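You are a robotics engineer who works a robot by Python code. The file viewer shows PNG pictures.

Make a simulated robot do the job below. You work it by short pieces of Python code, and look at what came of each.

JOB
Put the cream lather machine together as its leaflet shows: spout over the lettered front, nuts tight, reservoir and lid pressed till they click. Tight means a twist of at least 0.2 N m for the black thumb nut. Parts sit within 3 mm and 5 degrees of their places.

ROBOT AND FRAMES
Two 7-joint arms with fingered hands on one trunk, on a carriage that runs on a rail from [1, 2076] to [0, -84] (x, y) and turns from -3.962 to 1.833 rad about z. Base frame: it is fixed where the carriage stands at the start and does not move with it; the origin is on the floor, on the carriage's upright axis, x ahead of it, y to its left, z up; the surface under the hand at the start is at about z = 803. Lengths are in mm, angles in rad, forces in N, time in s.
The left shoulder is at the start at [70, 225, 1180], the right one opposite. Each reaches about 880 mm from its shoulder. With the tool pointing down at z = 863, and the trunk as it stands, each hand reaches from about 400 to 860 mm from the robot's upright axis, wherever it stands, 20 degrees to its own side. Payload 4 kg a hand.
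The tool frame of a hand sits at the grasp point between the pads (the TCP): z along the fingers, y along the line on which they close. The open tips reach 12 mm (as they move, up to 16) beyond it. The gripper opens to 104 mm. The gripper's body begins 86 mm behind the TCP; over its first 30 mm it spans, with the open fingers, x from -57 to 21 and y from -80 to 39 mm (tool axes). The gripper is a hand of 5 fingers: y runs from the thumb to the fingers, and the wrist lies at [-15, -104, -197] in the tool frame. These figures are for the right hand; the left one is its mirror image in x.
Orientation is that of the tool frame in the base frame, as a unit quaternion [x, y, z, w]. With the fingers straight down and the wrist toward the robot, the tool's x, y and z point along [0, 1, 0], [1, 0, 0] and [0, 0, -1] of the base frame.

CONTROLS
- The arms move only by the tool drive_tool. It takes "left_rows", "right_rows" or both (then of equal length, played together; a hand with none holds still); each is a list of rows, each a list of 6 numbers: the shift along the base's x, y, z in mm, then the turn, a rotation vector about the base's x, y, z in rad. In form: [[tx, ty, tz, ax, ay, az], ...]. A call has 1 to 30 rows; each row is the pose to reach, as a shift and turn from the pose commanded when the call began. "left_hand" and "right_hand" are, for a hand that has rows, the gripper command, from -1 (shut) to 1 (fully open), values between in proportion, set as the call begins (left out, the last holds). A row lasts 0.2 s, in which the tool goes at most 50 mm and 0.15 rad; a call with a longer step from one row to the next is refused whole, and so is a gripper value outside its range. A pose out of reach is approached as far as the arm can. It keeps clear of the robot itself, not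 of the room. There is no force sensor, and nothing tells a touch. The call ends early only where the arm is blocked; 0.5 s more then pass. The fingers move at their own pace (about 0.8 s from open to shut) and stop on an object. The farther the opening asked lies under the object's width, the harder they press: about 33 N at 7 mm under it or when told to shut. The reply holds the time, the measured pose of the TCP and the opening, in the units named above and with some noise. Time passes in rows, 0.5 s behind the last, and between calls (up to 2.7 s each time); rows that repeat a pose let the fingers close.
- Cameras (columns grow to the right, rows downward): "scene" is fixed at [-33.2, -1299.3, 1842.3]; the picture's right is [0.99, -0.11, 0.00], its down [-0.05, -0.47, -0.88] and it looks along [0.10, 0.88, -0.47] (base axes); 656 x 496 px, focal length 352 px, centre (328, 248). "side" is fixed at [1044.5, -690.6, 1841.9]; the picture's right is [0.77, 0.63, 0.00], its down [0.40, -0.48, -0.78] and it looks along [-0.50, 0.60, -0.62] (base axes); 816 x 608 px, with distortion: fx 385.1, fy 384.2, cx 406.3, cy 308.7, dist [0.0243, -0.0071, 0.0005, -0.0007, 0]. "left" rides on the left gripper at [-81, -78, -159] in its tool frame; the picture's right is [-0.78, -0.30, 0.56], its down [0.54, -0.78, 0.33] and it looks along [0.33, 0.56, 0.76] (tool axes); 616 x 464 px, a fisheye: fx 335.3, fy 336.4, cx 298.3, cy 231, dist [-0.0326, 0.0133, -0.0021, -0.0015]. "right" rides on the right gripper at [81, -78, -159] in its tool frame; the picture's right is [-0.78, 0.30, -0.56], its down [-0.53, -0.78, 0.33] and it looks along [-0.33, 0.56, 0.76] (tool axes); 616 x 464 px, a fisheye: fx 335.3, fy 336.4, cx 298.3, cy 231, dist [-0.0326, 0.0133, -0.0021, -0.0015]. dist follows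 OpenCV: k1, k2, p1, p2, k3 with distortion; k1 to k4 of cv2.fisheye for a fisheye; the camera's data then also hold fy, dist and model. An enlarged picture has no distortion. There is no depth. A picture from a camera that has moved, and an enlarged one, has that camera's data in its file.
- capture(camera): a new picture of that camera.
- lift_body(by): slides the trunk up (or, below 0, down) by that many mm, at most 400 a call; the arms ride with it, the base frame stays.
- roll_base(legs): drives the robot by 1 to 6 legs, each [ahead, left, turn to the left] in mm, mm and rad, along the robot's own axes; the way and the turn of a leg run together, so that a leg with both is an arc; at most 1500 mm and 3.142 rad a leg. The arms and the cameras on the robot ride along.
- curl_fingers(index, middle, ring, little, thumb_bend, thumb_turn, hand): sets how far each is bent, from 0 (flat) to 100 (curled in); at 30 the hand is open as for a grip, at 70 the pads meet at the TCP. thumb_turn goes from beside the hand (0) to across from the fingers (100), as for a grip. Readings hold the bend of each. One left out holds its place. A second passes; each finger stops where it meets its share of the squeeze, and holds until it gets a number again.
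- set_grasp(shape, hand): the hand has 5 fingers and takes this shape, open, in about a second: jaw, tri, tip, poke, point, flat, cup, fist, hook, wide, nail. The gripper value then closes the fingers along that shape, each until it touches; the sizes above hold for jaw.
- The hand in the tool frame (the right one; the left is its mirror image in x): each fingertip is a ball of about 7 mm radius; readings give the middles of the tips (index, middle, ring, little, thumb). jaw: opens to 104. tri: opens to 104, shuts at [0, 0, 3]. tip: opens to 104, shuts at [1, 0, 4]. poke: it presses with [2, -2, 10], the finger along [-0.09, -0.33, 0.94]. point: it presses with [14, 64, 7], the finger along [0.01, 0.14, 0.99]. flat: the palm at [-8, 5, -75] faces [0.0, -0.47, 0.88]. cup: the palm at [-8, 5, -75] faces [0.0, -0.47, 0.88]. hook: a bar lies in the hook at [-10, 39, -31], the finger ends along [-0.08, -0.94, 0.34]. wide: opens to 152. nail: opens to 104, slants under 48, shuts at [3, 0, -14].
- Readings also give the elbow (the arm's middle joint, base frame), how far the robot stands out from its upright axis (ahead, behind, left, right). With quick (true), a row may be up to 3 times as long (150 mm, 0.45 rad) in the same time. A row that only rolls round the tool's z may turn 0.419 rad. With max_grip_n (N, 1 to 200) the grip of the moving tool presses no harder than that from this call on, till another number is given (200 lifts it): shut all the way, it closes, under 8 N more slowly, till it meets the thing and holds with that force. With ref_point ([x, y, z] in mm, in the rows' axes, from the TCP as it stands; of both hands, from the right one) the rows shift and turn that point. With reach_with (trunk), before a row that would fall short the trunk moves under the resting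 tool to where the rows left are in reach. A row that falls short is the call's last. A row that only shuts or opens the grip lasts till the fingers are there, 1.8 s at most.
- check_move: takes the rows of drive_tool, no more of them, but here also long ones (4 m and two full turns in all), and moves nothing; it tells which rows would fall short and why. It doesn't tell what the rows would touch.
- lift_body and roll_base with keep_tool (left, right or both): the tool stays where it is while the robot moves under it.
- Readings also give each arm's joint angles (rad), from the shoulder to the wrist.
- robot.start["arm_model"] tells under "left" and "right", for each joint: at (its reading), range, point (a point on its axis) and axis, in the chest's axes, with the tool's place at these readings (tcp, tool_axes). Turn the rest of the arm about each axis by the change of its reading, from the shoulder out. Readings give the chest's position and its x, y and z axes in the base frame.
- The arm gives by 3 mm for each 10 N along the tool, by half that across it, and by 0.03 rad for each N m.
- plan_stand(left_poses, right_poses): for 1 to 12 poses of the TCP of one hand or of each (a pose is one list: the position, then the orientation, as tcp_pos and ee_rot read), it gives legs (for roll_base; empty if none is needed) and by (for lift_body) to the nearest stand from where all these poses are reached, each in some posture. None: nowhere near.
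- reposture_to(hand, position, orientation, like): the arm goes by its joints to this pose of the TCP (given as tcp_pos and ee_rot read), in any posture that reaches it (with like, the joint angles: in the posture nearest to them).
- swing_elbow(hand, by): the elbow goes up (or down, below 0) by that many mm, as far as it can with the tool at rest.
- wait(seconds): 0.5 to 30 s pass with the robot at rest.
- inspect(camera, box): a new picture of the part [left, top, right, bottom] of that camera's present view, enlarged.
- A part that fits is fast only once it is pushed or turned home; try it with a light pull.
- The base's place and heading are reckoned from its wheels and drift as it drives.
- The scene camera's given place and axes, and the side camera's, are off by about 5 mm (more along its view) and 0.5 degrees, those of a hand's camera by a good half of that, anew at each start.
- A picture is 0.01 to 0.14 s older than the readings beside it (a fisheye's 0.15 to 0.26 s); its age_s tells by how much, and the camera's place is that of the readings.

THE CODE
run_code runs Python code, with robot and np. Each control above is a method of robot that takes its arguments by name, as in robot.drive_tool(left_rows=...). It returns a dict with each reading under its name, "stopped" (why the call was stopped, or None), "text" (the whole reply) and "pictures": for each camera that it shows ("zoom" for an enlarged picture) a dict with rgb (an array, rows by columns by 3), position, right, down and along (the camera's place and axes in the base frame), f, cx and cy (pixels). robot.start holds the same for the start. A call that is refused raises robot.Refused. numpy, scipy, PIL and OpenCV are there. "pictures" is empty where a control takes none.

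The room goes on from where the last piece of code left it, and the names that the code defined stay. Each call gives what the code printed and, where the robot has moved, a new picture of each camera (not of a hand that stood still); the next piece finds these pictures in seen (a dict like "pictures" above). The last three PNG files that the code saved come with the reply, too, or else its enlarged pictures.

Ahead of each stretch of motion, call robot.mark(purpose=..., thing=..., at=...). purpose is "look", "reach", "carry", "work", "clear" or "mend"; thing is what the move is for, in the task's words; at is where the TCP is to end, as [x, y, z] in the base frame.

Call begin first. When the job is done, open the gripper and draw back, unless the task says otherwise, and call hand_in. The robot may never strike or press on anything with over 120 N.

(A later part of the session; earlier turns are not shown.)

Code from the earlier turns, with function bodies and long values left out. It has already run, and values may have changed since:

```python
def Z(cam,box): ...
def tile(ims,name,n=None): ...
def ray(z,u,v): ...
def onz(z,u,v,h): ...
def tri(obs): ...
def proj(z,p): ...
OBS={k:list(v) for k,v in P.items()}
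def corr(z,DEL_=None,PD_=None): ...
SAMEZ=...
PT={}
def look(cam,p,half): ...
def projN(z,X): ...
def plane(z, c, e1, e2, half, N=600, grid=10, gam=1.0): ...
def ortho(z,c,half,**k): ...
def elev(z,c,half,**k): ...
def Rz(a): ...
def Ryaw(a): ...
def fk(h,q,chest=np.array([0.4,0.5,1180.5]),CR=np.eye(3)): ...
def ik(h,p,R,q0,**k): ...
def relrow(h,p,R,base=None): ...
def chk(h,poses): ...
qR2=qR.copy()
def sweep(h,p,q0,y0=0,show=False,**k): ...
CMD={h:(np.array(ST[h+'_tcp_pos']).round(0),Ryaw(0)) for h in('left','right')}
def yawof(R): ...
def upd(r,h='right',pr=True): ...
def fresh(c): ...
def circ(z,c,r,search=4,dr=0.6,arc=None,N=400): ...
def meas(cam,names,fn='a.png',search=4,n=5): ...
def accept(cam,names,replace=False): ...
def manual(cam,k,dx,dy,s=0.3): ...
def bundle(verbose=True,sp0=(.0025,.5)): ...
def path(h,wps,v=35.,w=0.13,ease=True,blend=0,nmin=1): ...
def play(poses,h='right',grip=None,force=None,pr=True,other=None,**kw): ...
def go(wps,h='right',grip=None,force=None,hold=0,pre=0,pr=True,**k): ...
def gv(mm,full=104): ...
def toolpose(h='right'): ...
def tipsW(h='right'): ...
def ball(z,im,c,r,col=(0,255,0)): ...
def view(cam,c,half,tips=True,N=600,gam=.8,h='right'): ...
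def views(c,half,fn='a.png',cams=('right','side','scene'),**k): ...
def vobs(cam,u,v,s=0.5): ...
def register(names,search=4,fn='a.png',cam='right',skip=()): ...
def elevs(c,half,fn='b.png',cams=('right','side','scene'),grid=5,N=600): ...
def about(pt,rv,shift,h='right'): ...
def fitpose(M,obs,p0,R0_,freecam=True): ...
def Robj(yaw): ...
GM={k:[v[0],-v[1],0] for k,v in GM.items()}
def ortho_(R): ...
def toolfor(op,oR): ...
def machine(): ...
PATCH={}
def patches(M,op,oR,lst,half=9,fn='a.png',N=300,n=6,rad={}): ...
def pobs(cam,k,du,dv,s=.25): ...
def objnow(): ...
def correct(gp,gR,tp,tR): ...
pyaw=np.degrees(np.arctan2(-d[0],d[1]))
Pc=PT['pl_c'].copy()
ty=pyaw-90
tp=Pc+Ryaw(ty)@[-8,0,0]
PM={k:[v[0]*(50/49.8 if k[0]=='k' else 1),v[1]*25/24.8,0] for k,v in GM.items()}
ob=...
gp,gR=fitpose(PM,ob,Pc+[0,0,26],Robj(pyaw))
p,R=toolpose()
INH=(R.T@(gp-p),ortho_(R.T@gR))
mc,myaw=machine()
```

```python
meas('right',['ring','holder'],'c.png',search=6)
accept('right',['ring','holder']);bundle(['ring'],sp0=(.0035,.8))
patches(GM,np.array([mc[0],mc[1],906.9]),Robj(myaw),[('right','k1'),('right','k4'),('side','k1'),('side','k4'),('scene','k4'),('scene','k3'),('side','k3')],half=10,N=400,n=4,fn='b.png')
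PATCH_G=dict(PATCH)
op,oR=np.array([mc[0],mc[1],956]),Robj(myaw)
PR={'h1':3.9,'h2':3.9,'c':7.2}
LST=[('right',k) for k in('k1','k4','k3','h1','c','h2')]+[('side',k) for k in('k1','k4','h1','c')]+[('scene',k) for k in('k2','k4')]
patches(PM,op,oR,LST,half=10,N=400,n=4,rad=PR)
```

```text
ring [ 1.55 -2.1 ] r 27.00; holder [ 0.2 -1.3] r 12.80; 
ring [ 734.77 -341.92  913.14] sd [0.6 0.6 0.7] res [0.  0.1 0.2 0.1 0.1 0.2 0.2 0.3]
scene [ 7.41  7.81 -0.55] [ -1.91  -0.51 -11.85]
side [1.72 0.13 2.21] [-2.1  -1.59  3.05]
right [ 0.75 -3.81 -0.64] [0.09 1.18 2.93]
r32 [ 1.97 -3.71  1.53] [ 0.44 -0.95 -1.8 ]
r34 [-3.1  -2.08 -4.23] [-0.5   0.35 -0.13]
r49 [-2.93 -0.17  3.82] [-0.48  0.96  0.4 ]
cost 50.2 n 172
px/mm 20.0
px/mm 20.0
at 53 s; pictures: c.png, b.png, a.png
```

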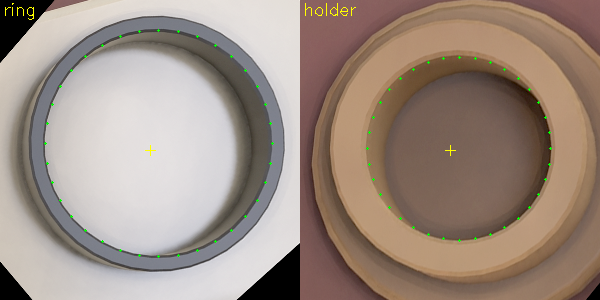

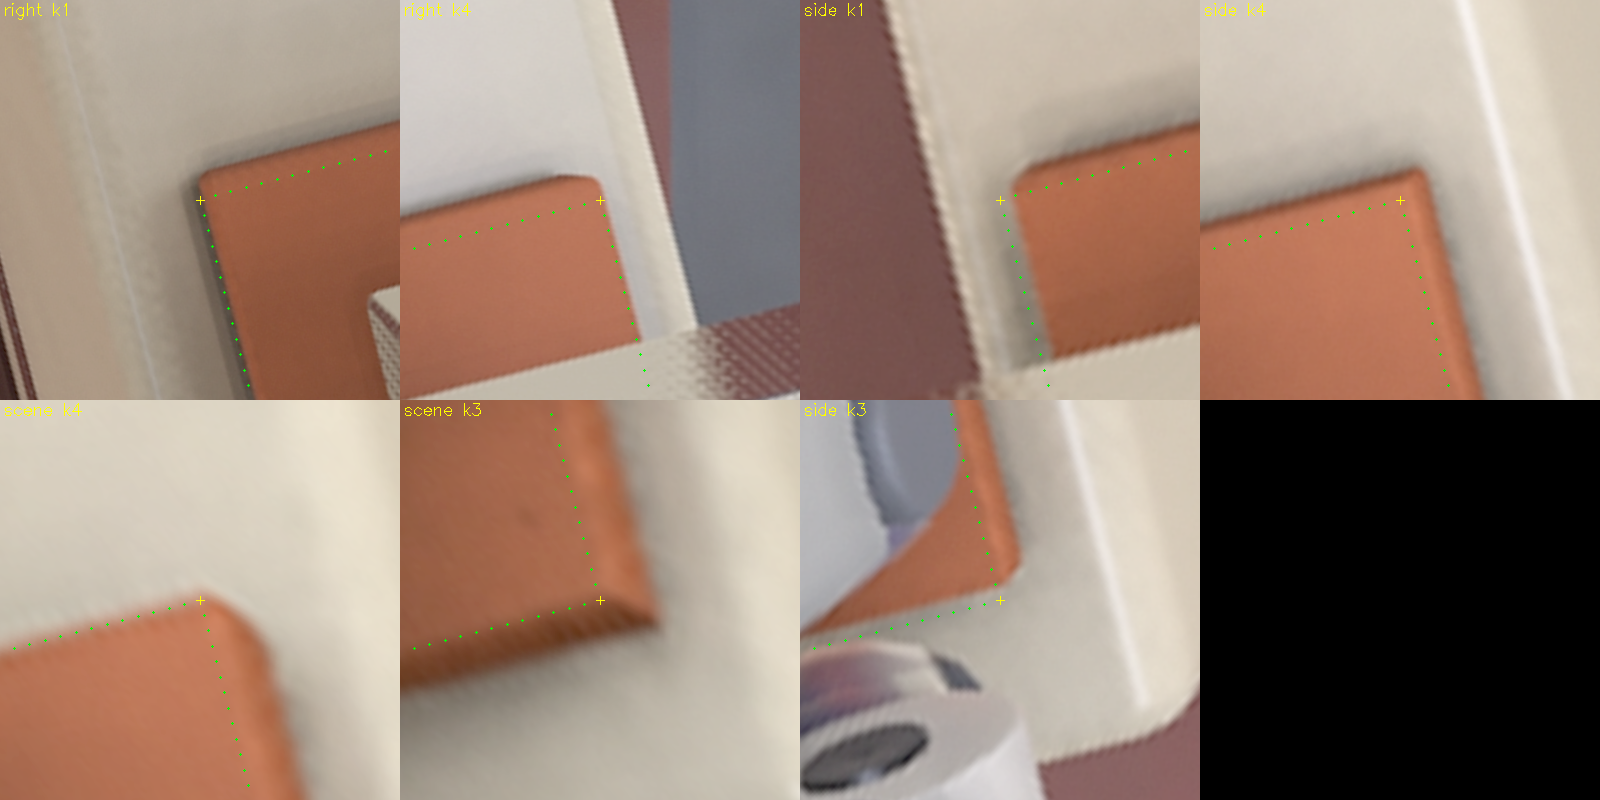

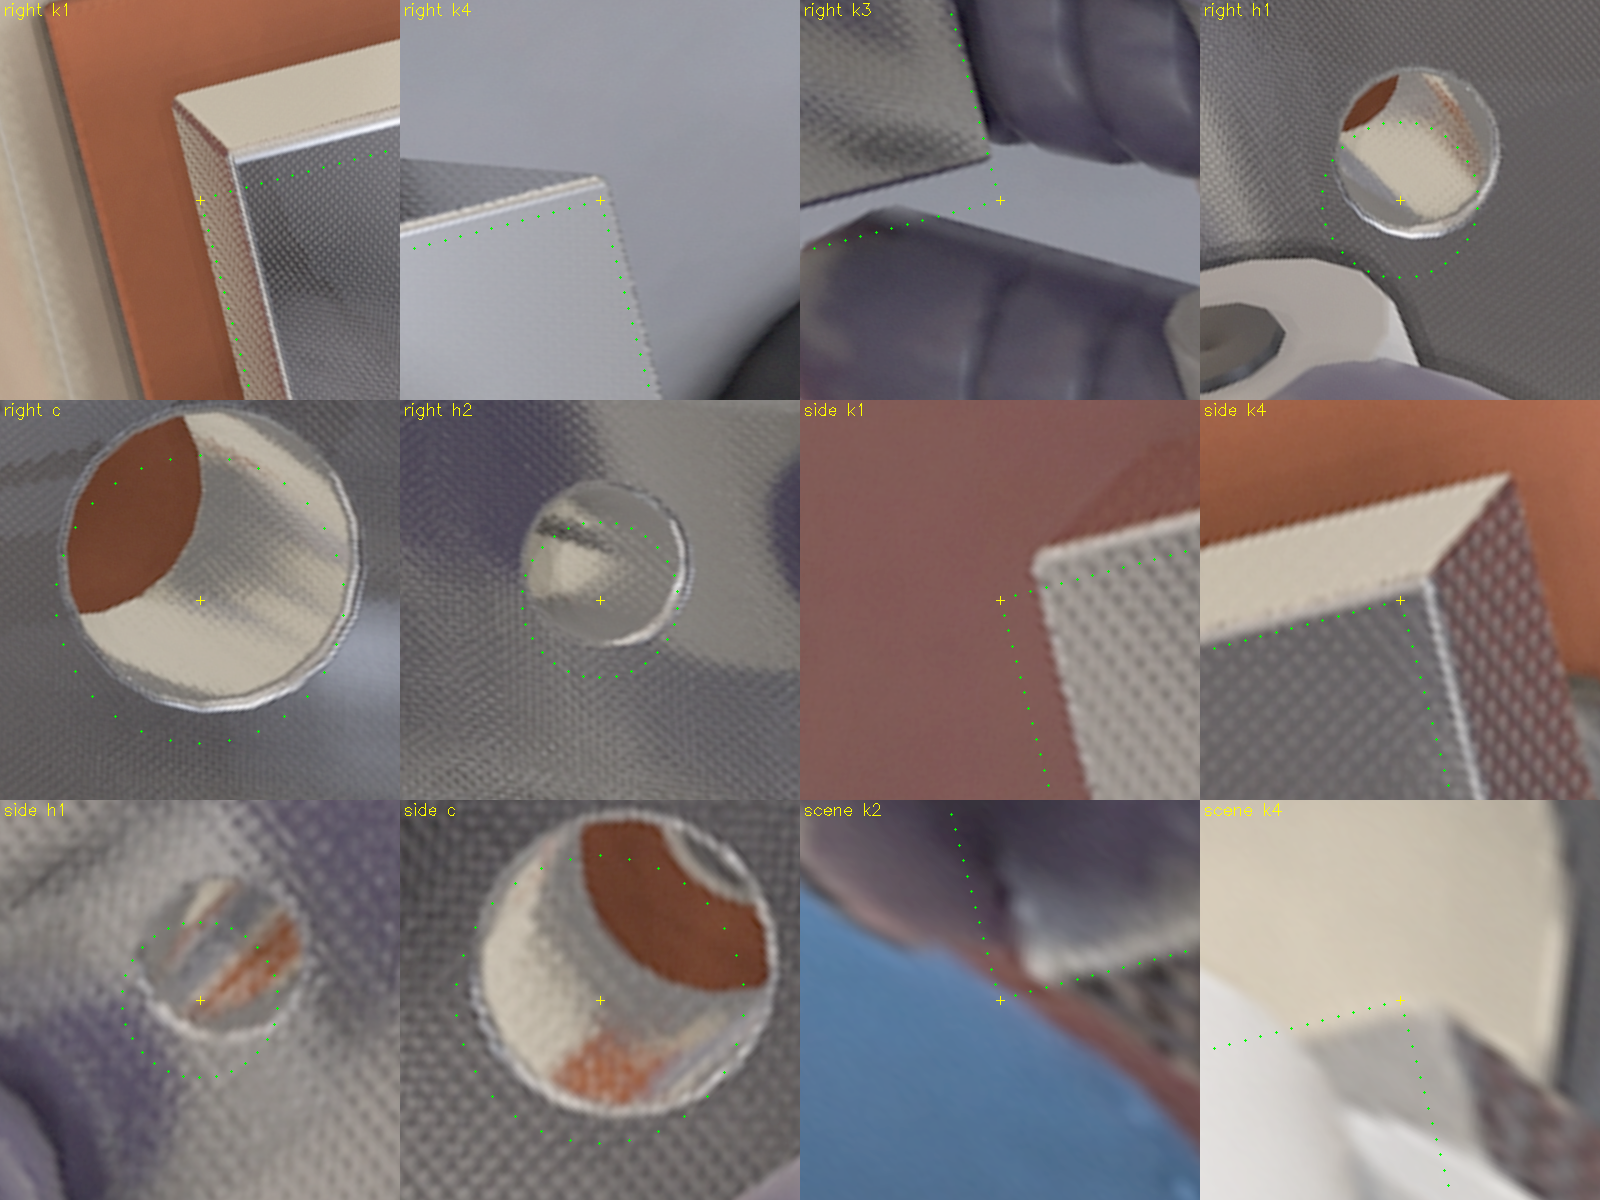

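```python
PATCH_P=dict(PATCH);PATCH.update(PATCH_G)
OBS['g1']=[pobs('right','k1',-1,-17)[1],pobs('side','k1',12,-12)[1]]
OBS['g4']=[pobs('right','k4',0,-22)[1],pobs('side','k4',3,-13)[1],pobs('scene','k4',3,-8,.4)[1]]
SAMEZ.append(['g1','g4'])
PATCH.update(PATCH_P)
ob=[pobs('right','k1',31,-46),pobs('right','k4',5,-23),pobs('right','k3',-9,-43),pobs('right','h1',18,-48),pobs('right','c',10,-40),pobs('right','h2',5,-37),
pobs('side','k1',31,-48),pobs('side','k4',28,-22),pobs('side','h1',22,-43),pobs('side','c',25,-37),pobs('scene','k2',25,-15,.5),pobs('scene','k4',47,12,.5)]
bundle(['g1','g4'],sp0=(.0035,.8))
gp,gR=fitpose(PM,ob,op,oR)
mc,myaw=machine();print(mc,myaw)
def holes_err(gp,gR,dz=-14):
    for k,s in(('h1','stud1top'),('h2','stud2top')): print(k,gp+gR@(np.array(PM[k])+[0,0,dz])-PT[s])
holes_err(gp,gR)
```

```text
g1 [ 671.54 -306.84  906.41] sd [0.6 0.5 0.8] res [0.2 0.2]
g4 [ 696.68 -403.11  906.62] sd [0.7 0.6 0.7] res [0.1 0.1 0.2]
scene [ 7.48  7.72 -0.42] [ -1.74  -0.51 -12.07]
side [ 1.91 -0.09  2.25] [-1.75 -1.33  3.03]
right [ 0.48 -4.21 -0.5 ] [0.2  1.1  3.06]
r32 [ 2.06 -3.79  1.51] [ 0.43 -0.94 -1.79]
r34 [-3.02 -2.16 -4.25] [-0.51  0.37 -0.12]
r49 [-3.66 -0.35  4.23] [-0.39  0.96  0.45]
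cost 51.6 n 177
pose [ 660.71 -361.68  954.45] yaw 13.97 normal [-0.003, -0.003, 1.0] camshift [-0.05  1.15  0.55] res [0.2 0.2 0.3 0.1 0.1 0.2 0.3 0.2 0.1 0.1 0.5 0.2]
[ 659.43 -361.57  934.7 ] 14.52208353394036
h1 [1.66 0.   5.84]
h2 [ 0.98 -0.13  5.66]
at 53 s; pictures: none, as the robot has not moved
```

```python
a=about(gp,[0,0,np.radians(.55)],[-1.3,.1,-2])
play([a]+[(a[0]+[0,0,-d],a[1]) for d in(2,4.5,7,9)])
fresh('right')
op,oR=np.array([mc[0],mc[1],943.5]),Robj(myaw)
LST=[('right',k) for k in('k1','h1','c','h2')]+[('side',k) for k in('k1','k4','h1','c')]
patches(PM,op,oR,LST,half=10,N=400,n=4,rad=PR)
views(mc+[0,0,0],75,'b.png',tips=False)
```

```text
t 54.2 stopped None tcp [648.8, -362.6, 942.5] yaw -75.2 z [0.009, 0.025, -1.0] open 95.5 wide
 tips [[5.4, 56.6, 2.7], [-10.5, 54.9, 4.6], [-26.7, 47.1, -0.1], [-43.0, 49.1, -14.3], [0.4, -54.7, 2.8]] bend [32.0, 33.0, 39.0, 39.0, 33.0, 98.0]
 q [1.681, 0.717, -1.876, 1.354, 1.117, -1.59, 1.984] elbow [339.6, -434.0, 1205.3] chest [-1.0, 0.4, 1180.4]
 err [-0.59 -0.39  0.82] [ 2.87 -1.64  0.93]
px/mm 20.0
at 54 s; pictures: scene, right, side, a.png, b.png
```

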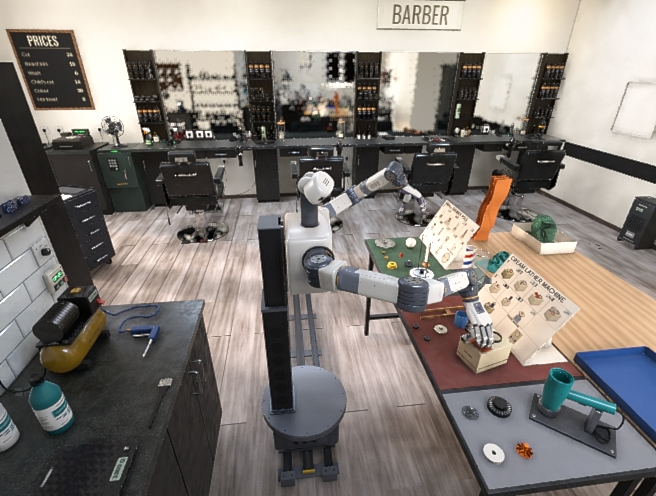

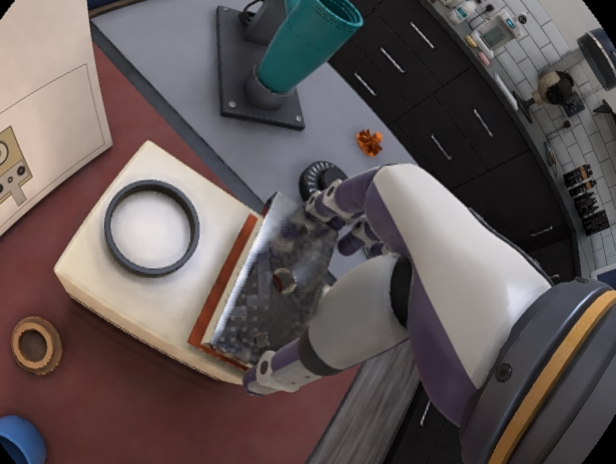

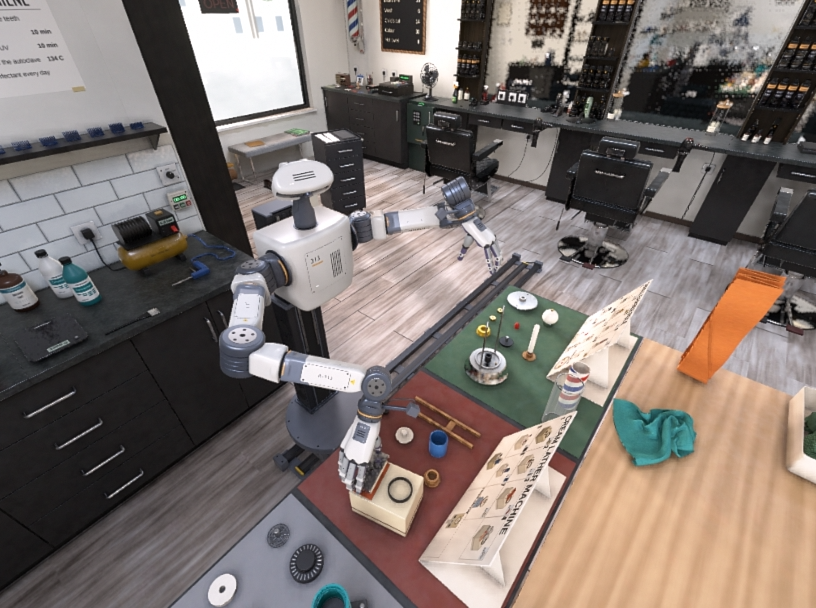

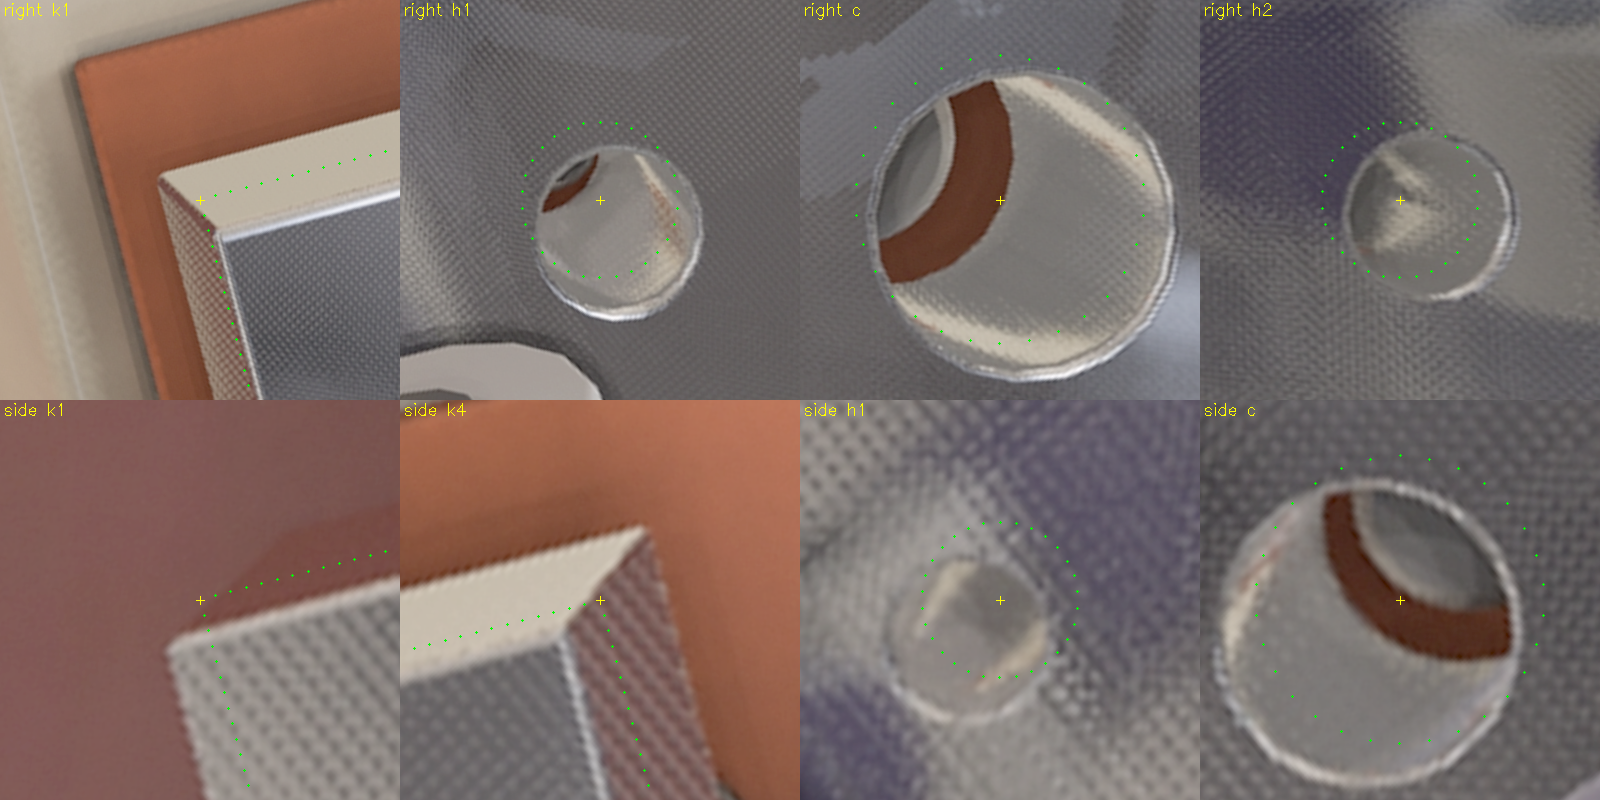

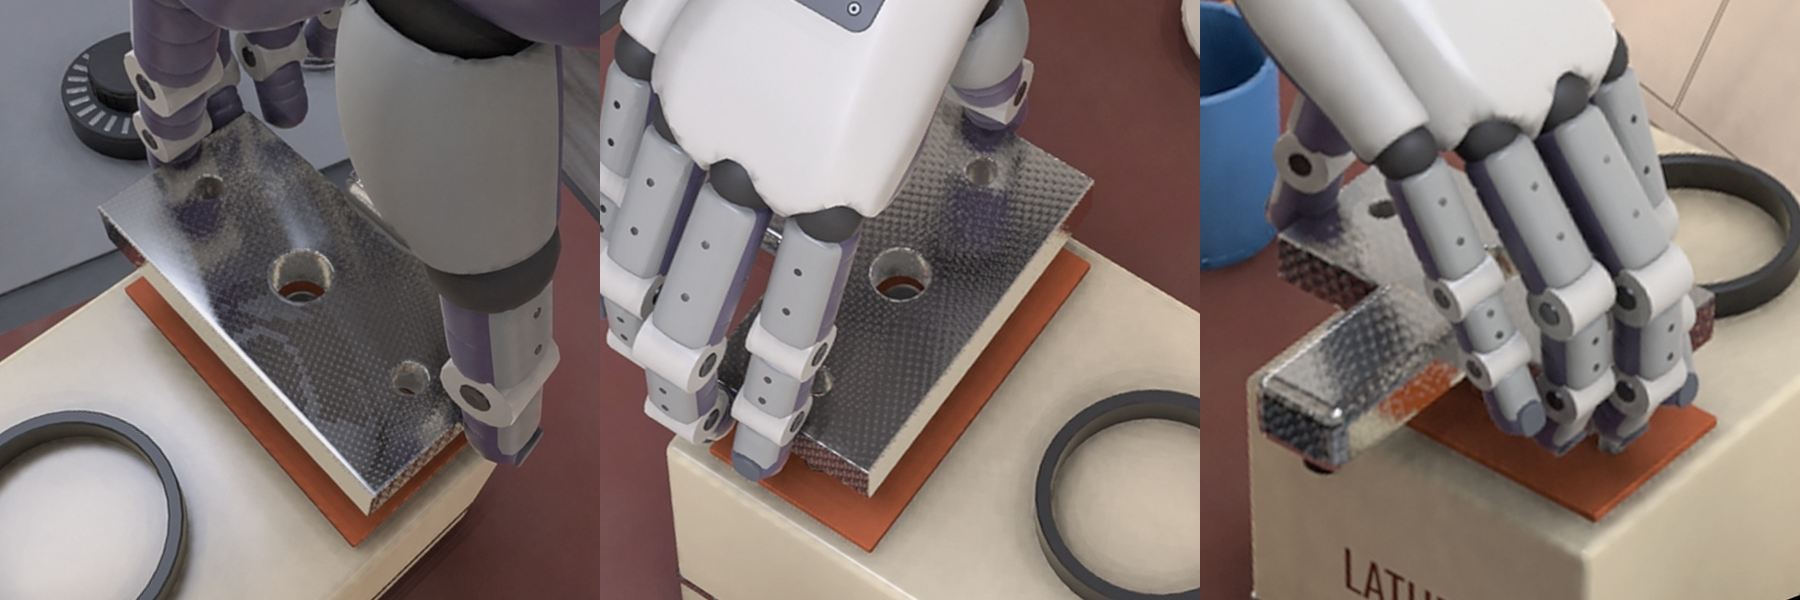

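```python
ob=[pobs('right','k1',16,31),pobs('right','h1',19,33),pobs('right','c',22,26),pobs('right','h2',30,15),pobs('side','k1',-34,43),pobs('side','k4',-33,33),pobs('side','h1',-33,40),pobs('side','c',-31,33)]
meas('right',['ring','holder'],'c.png',search=6)
accept('right',['ring','holder'])
GM2={'k1':PT['g1'],'k4':PT['g4']}
patches(GM2,np.zeros(3),np.eye(3),[('right','k1'),('right','k4')],half=10,N=400,n=4,fn='b.png')
patches(PM,np.array([mc[0],mc[1],946]),oR,[('scene','k2'),('scene','k4'),('right','k4'),('right','k3')],half=10,N=400,n=4,rad=PR,fn='a.png') if False else None
PG=dict(PATCH)
patches(PM,np.array([mc[0],mc[1],946]),oR,[('scene','k2'),('scene','k4'),('right','k4'),('right','k3')],half=10,N=400,n=4,rad=PR,fn='a.png')
```

```text
ring [-0.75 -0.95] r 26.70; holder [-0.65 -1.6 ] r 12.80; 
px/mm 20.0
px/mm 20.0
at 54 s; pictures: c.png, b.png, a.png
```

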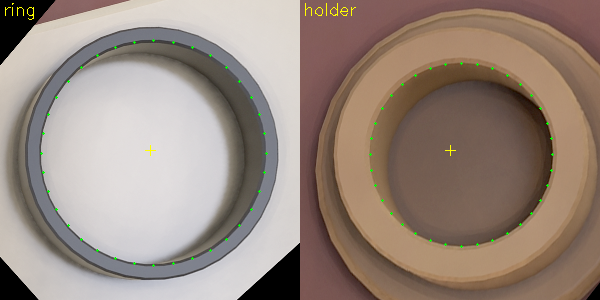

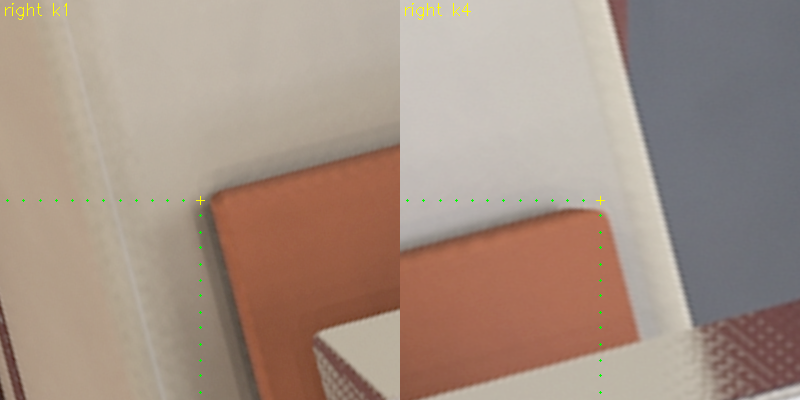

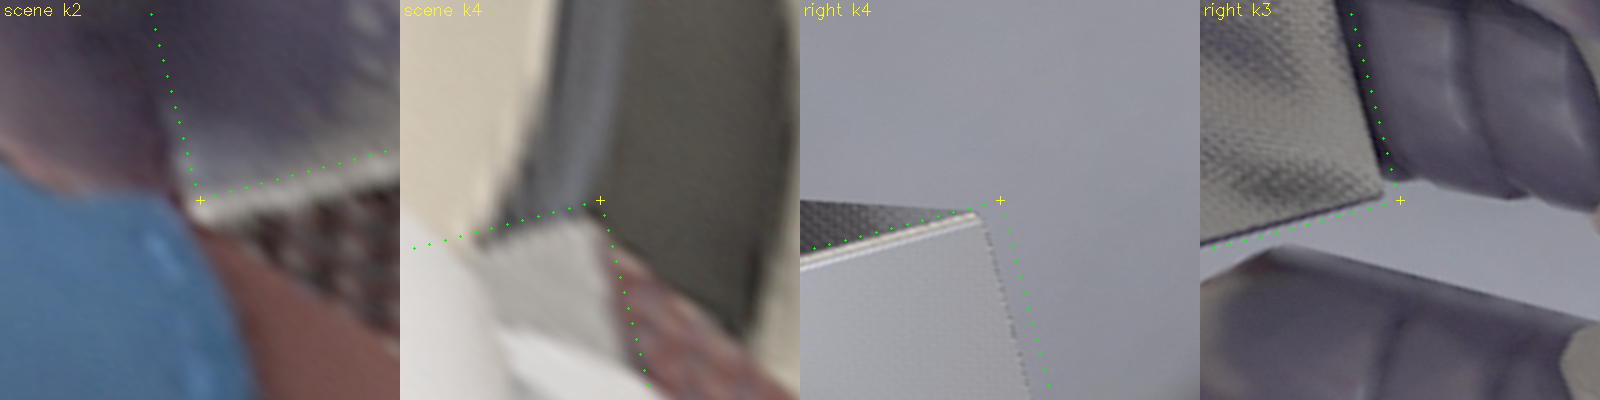

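```python
ob+=[pobs('scene','k2',-8,22,.4),pobs('scene','k4',-8,14,.4),pobs('right','k4',-20,12),pobs('right','k3',-17,-2)]
PATCH.update(PG)
OBS['g1'].append(pobs('right','k1',13,0)[1]);OBS['g4'].append(pobs('right','k4',8,10)[1])
bundle(['g1','g4'],sp0=(.0035,.8))
gp,gR=fitpose(PM,ob,op,oR); holes_err(gp,gR)
```

```text
g1 [ 671.43 -306.88  906.28] sd [0.5 0.5 0.7] res [0.1 0.2 0.2]
g4 [ 696.48 -403.21  906.49] sd [0.6 0.6 0.7] res [0.2 0.1 0.2 0.1]
scene [7.54 7.78 0.15] [ -1.9   -0.73 -12.42]
side [ 2.32 -0.14  2.76] [-1.7  -0.97  2.7 ]
right [-0.03 -4.62 -0.41] [0.3  1.12 2.81]
r34 [-3.2  -1.97 -4.11] [-0.52  0.42 -0.04]
r49 [-3.61  0.57  4.38] [-0.45  0.95  0.8 ]
r51 [ 0.04 -2.09 -0.94] [ 0.18 -0.04 -0.82]
cost 53.6 n 181
pose [ 658.5  -361.02  945.75] yaw 14.91 normal [-0.002, -0.005, 1.0] camshift [-0.33  0.22  0.25] res [0.1 0.1 0.1 0.2 0.1 0.3 0.1 0.1 0.1 0.1 0.1 0.1]
h1 [-0.95  0.68 -2.8 ]
h2 [-0.47  0.86 -3.09]
at 54 s; pictures: none, as the robot has not moved
```

```python
p,R=CMD['right']
go([(p+[.5,-.5,-3],R),(p+[.6,-.6,-25.5],R)],v=5)
fresh('right')
op,oR=np.array([mc[0],mc[1],920.4]),Robj(myaw)
patches(PM,op,oR,[('side','k1'),('side','k4'),('scene','k2'),('scene','k4')],half=10,N=400,n=4,rad=PR)
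views(mc+[0,0,-15],75,'b.png',tips=False)
```

```text
t 56.1 stopped None tcp [650.7, -362.5, 918.0] yaw -75.2 z [0.009, 0.023, -1.0] open 96.4 wide
 tips [[6.7, 56.3, 4.3], [-10.5, 54.9, 4.6], [-26.7, 47.1, -0.1], [-43.0, 49.1, -14.3], [0.4, -55.8, 2.9]] bend [32.0, 33.0, 39.0, 39.0, 33.0, 98.0]
 q [1.634, 0.709, -1.878, 1.34, 1.093, -1.557, 2.005] elbow [339.1, -432.1, 1192.5] chest [-1.3, 0.5, 1180.4]
 err [0.71 0.31 1.82] [ 0.88 -1.89  0.92]
px/mm 20.0
at 56 s; pictures: scene, right, side, a.png, b.png
```

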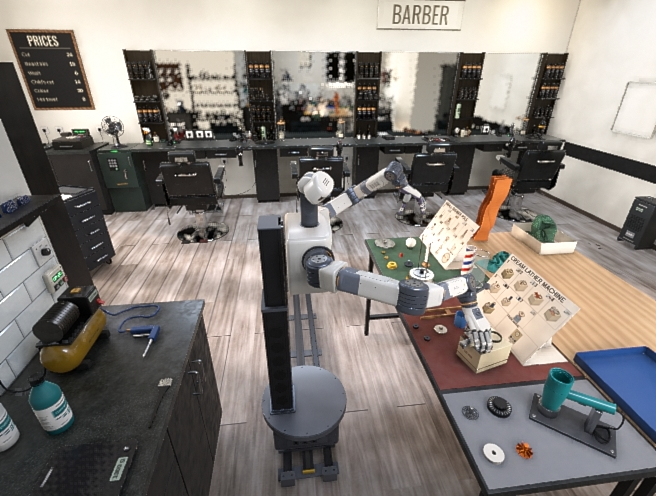

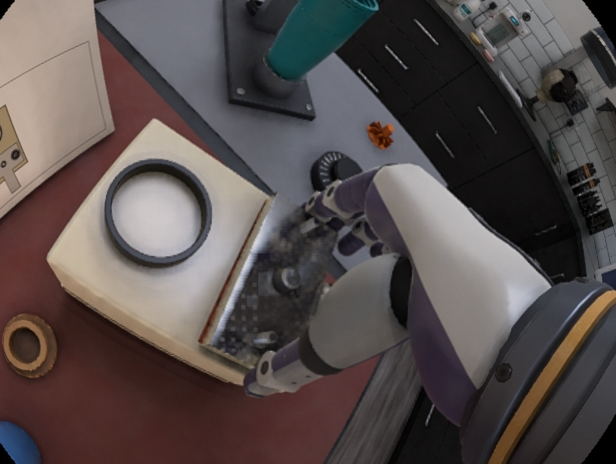

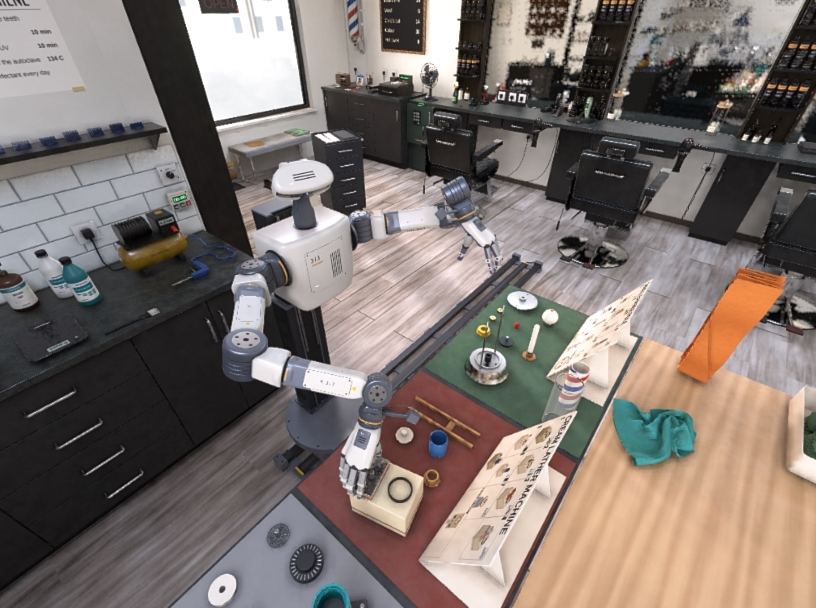

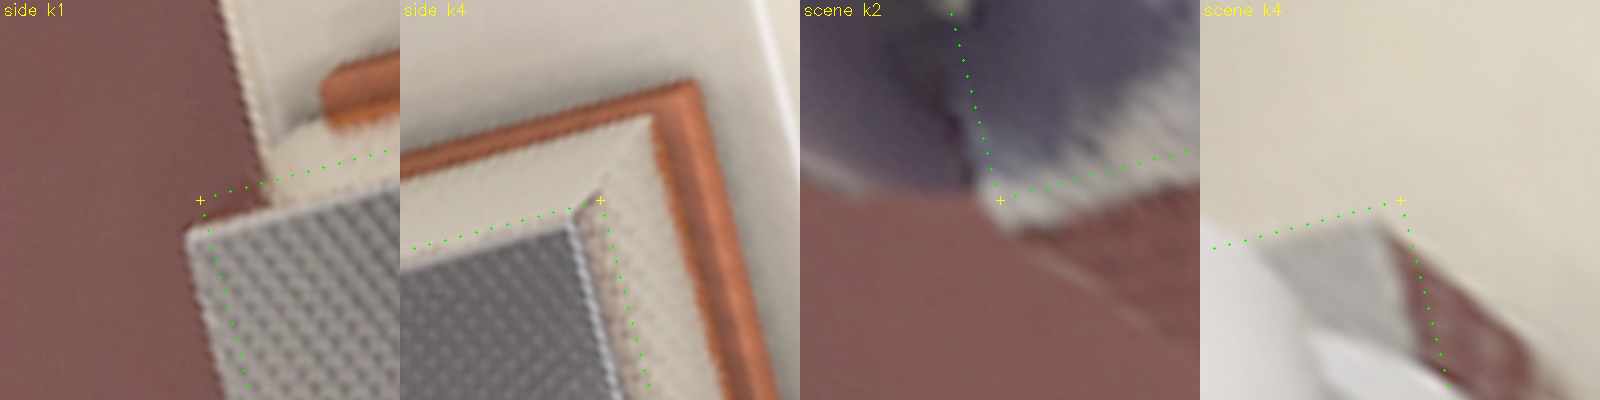

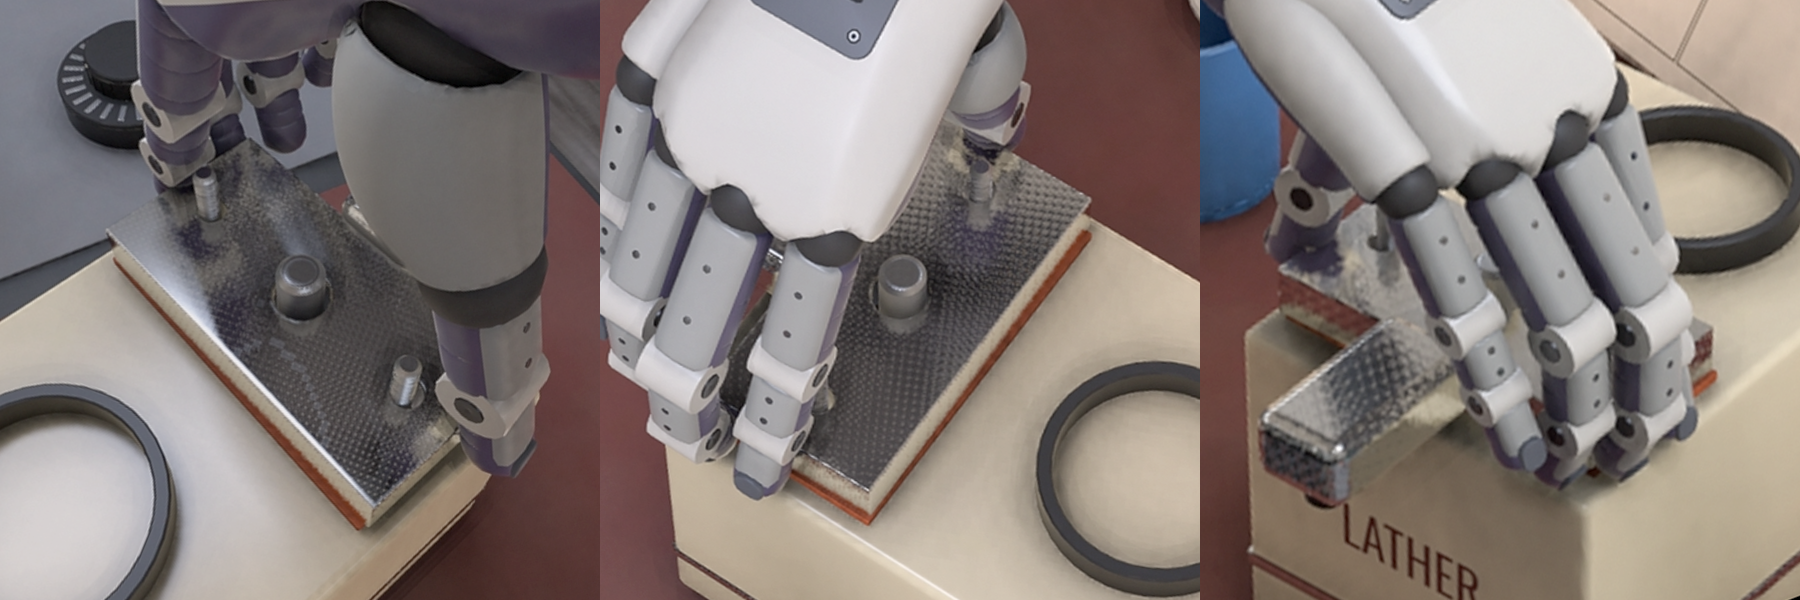

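```python
robot.mark(purpose='clear',thing='spout plate',at=[610,-320,985])
p,R=CMD['right']
go([(p+[0,0,42],R),([615,-325,985],-55)],grip=gv(118,152),pre=3,v=25,blend=.5)
fresh('right')
views(mc+[0,0,-15],75,'b.png',tips=False)
meas('side',['stud1top','stud2top','ring'],'a.png',search=2)
meas('scene',['stud1top','stud2top','ring'],'c.png',search=2)
```

```text
t 59.1 stopped None tcp [615.5, -325.0, 986.1] yaw -55.1 z [0.003, -0.003, -1.0] open 119.7 wide
 tips [[6.3, 66.1, -2.1], [-10.2, 65.5, 0.6], [-27.2, 65.8, -3.7], [-42.6, 62.8, -24.3], [-0.1, -65.3, -1.9]] bend [27.0, 26.0, 26.0, 23.0, 7.0, 98.0]
 q [1.812, 0.826, -1.894, 1.667, 1.086, -1.559, 1.819] elbow [309.2, -462.5, 1228.4] chest [0.1, 0.3, 1178.2]
 err [0.5 0.  1.1] [-3.21 -3.11 -1.52]
stud1top [-0.15  0.1 ] r 2.00; stud2top [-0.15  0.35] r 2.10; ring [0.1 0.1] r 26.60; 
stud1top [-0.2   0.65] r 2.40; stud2top [-2.15 -2.15] r 1.20; ring [-0.05 -0.1 ] r 26.60;
at 59 s; pictures: scene, right, side, b.png, a.png, c.png
```

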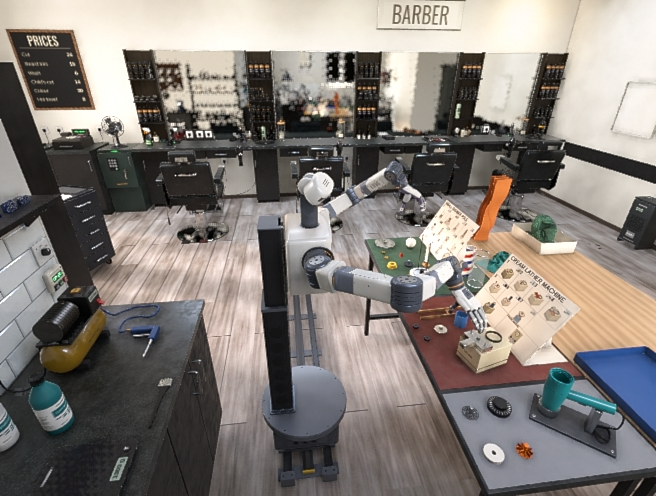

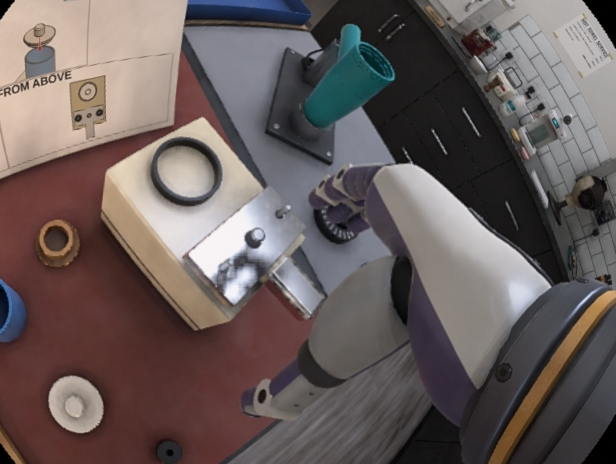

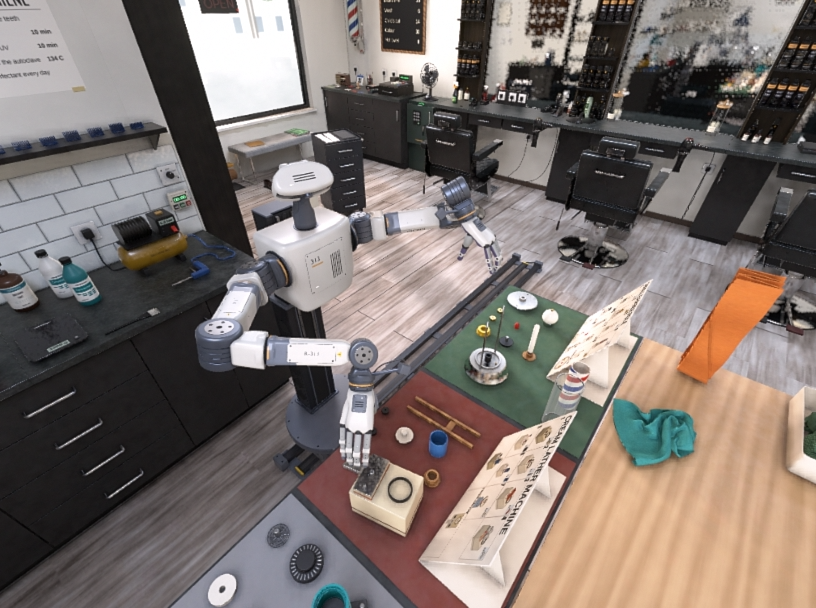

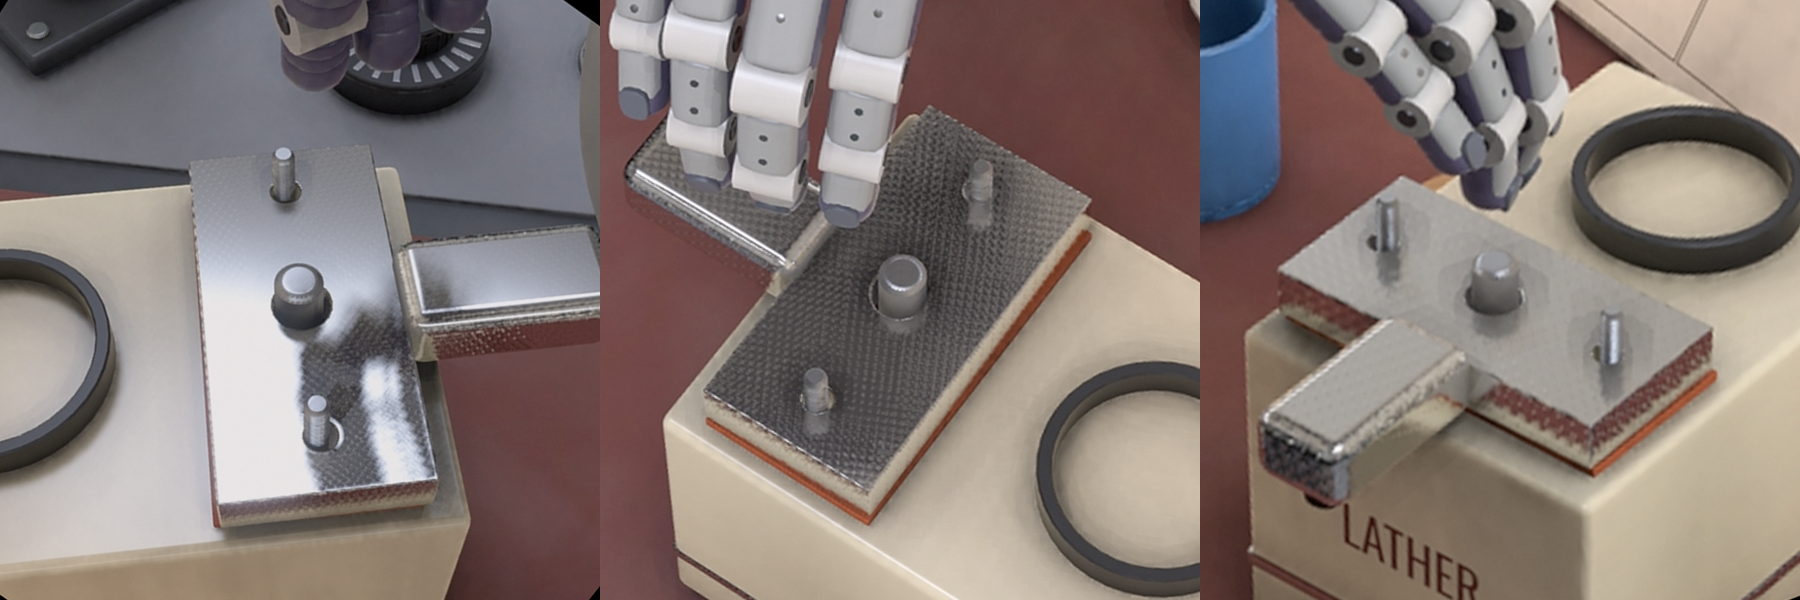

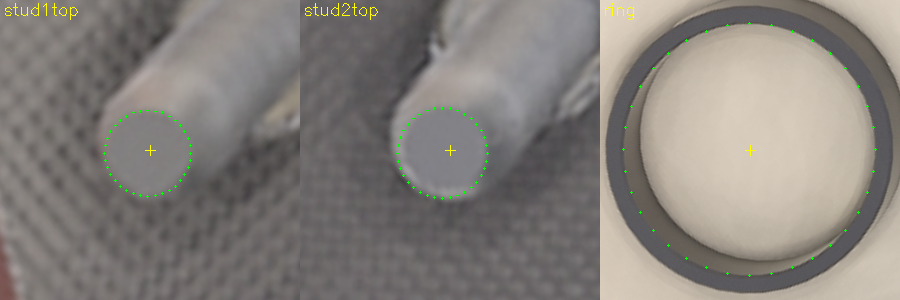

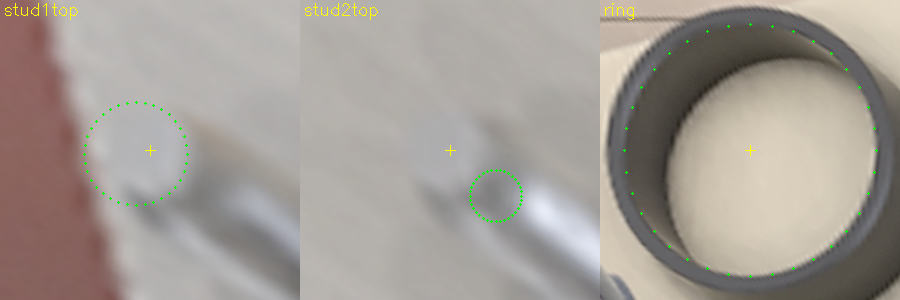

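```python
meas('right',['stud1top','stud2top','ring','holder','lidtop','nutB'],'c.png',search=3,n=6)
op,oR=np.array([mc[0],mc[1],920.4]),Robj(myaw)
patches(PM,op,oR,[('right',k) for k in('k1','k2','k3','k4')]+[('side',k) for k in('k1','k2','k3','k4')],half=10,N=400,n=4,rad=PR)
def chk2(lst): print(robot.check_move(right_rows=[relrow('right',p,Ryaw(y),CMD['right']) for p,y in lst])['text'].split('\n')[0])
for s in('stud1top','stud2top'):
    x,y,_=PT[s]
    chk2([([560,-260,930],0),([524,-223,850],60),([524,-223,817],60),([560,-270,960],60),([x,y,960],60),([x,y,938],60),([x,y,936],0),([x,y,934],-60),([x,y,934],-120)])
    sweep('right',[x,y,935],qR2,show=True)
```

```text
stud1top [-0.7   1.05] r 2.00; stud2top [1.1 1.1] r 2.00; ring [0.4  2.65] r 27.20; holder [-3.1  3.3] r 12.50; lidtop [-2.6 -2.1] r 7.80; nutB [-3.35 -1.65] r 12.80; 
px/mm 20.0
every row is in reach
   -30 [ 1.33  0.89 -1.37  1.6   0.81 -1.37  1.27] [ 293. -477. 1130.]
   -60 [ 1.52  0.74 -1.64  1.47  0.91 -1.61  1.79] [ 334. -440. 1166.]
   -90 [ 1.63  0.56 -1.83  1.2   1.18 -1.76  2.2 ] [ 368. -389. 1192.]
   -120 [ 1.62  0.38 -1.91  0.82  1.44 -1.89  2.47] [ 393. -335. 1191.]
   30 [ 1.1   0.95 -1.    1.42  1.38 -1.07 -0.17] [ 265. -491. 1095.]
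   60 [ 1.14  0.83 -0.92  1.13  1.66 -1.31 -0.89] [ 296. -464. 1090.]
   90 [ 1.32  0.65 -1.08  0.72  1.83 -1.62 -1.52] [ 345. -416. 1119.]
every row is in reach
   -30 [ 1.26  0.94 -1.25  1.46  0.82 -1.28  1.08] [ 278. -488. 1121.]
   -60 [ 1.44  0.81 -1.51  1.34  0.85 -1.53  1.61] [ 317. -457. 1150.]
   -90 [ 1.56  0.63 -1.72  1.07  1.05 -1.71  2.  ] [ 357. -408. 1174.]
   -120 [ 1.54  0.4  -1.74  0.59  1.21 -1.87  2.23] [ 391. -338. 1168.]
   30 [ 1.09  0.93 -0.89  1.19  1.46 -1.12 -0.42] [ 268. -487. 1092.]
   60 [ 1.21  0.77 -0.88  0.81  1.67 -1.41 -1.14] [ 313. -451. 1103.]
at 59 s; pictures: scene, side, c.png, a.png
```

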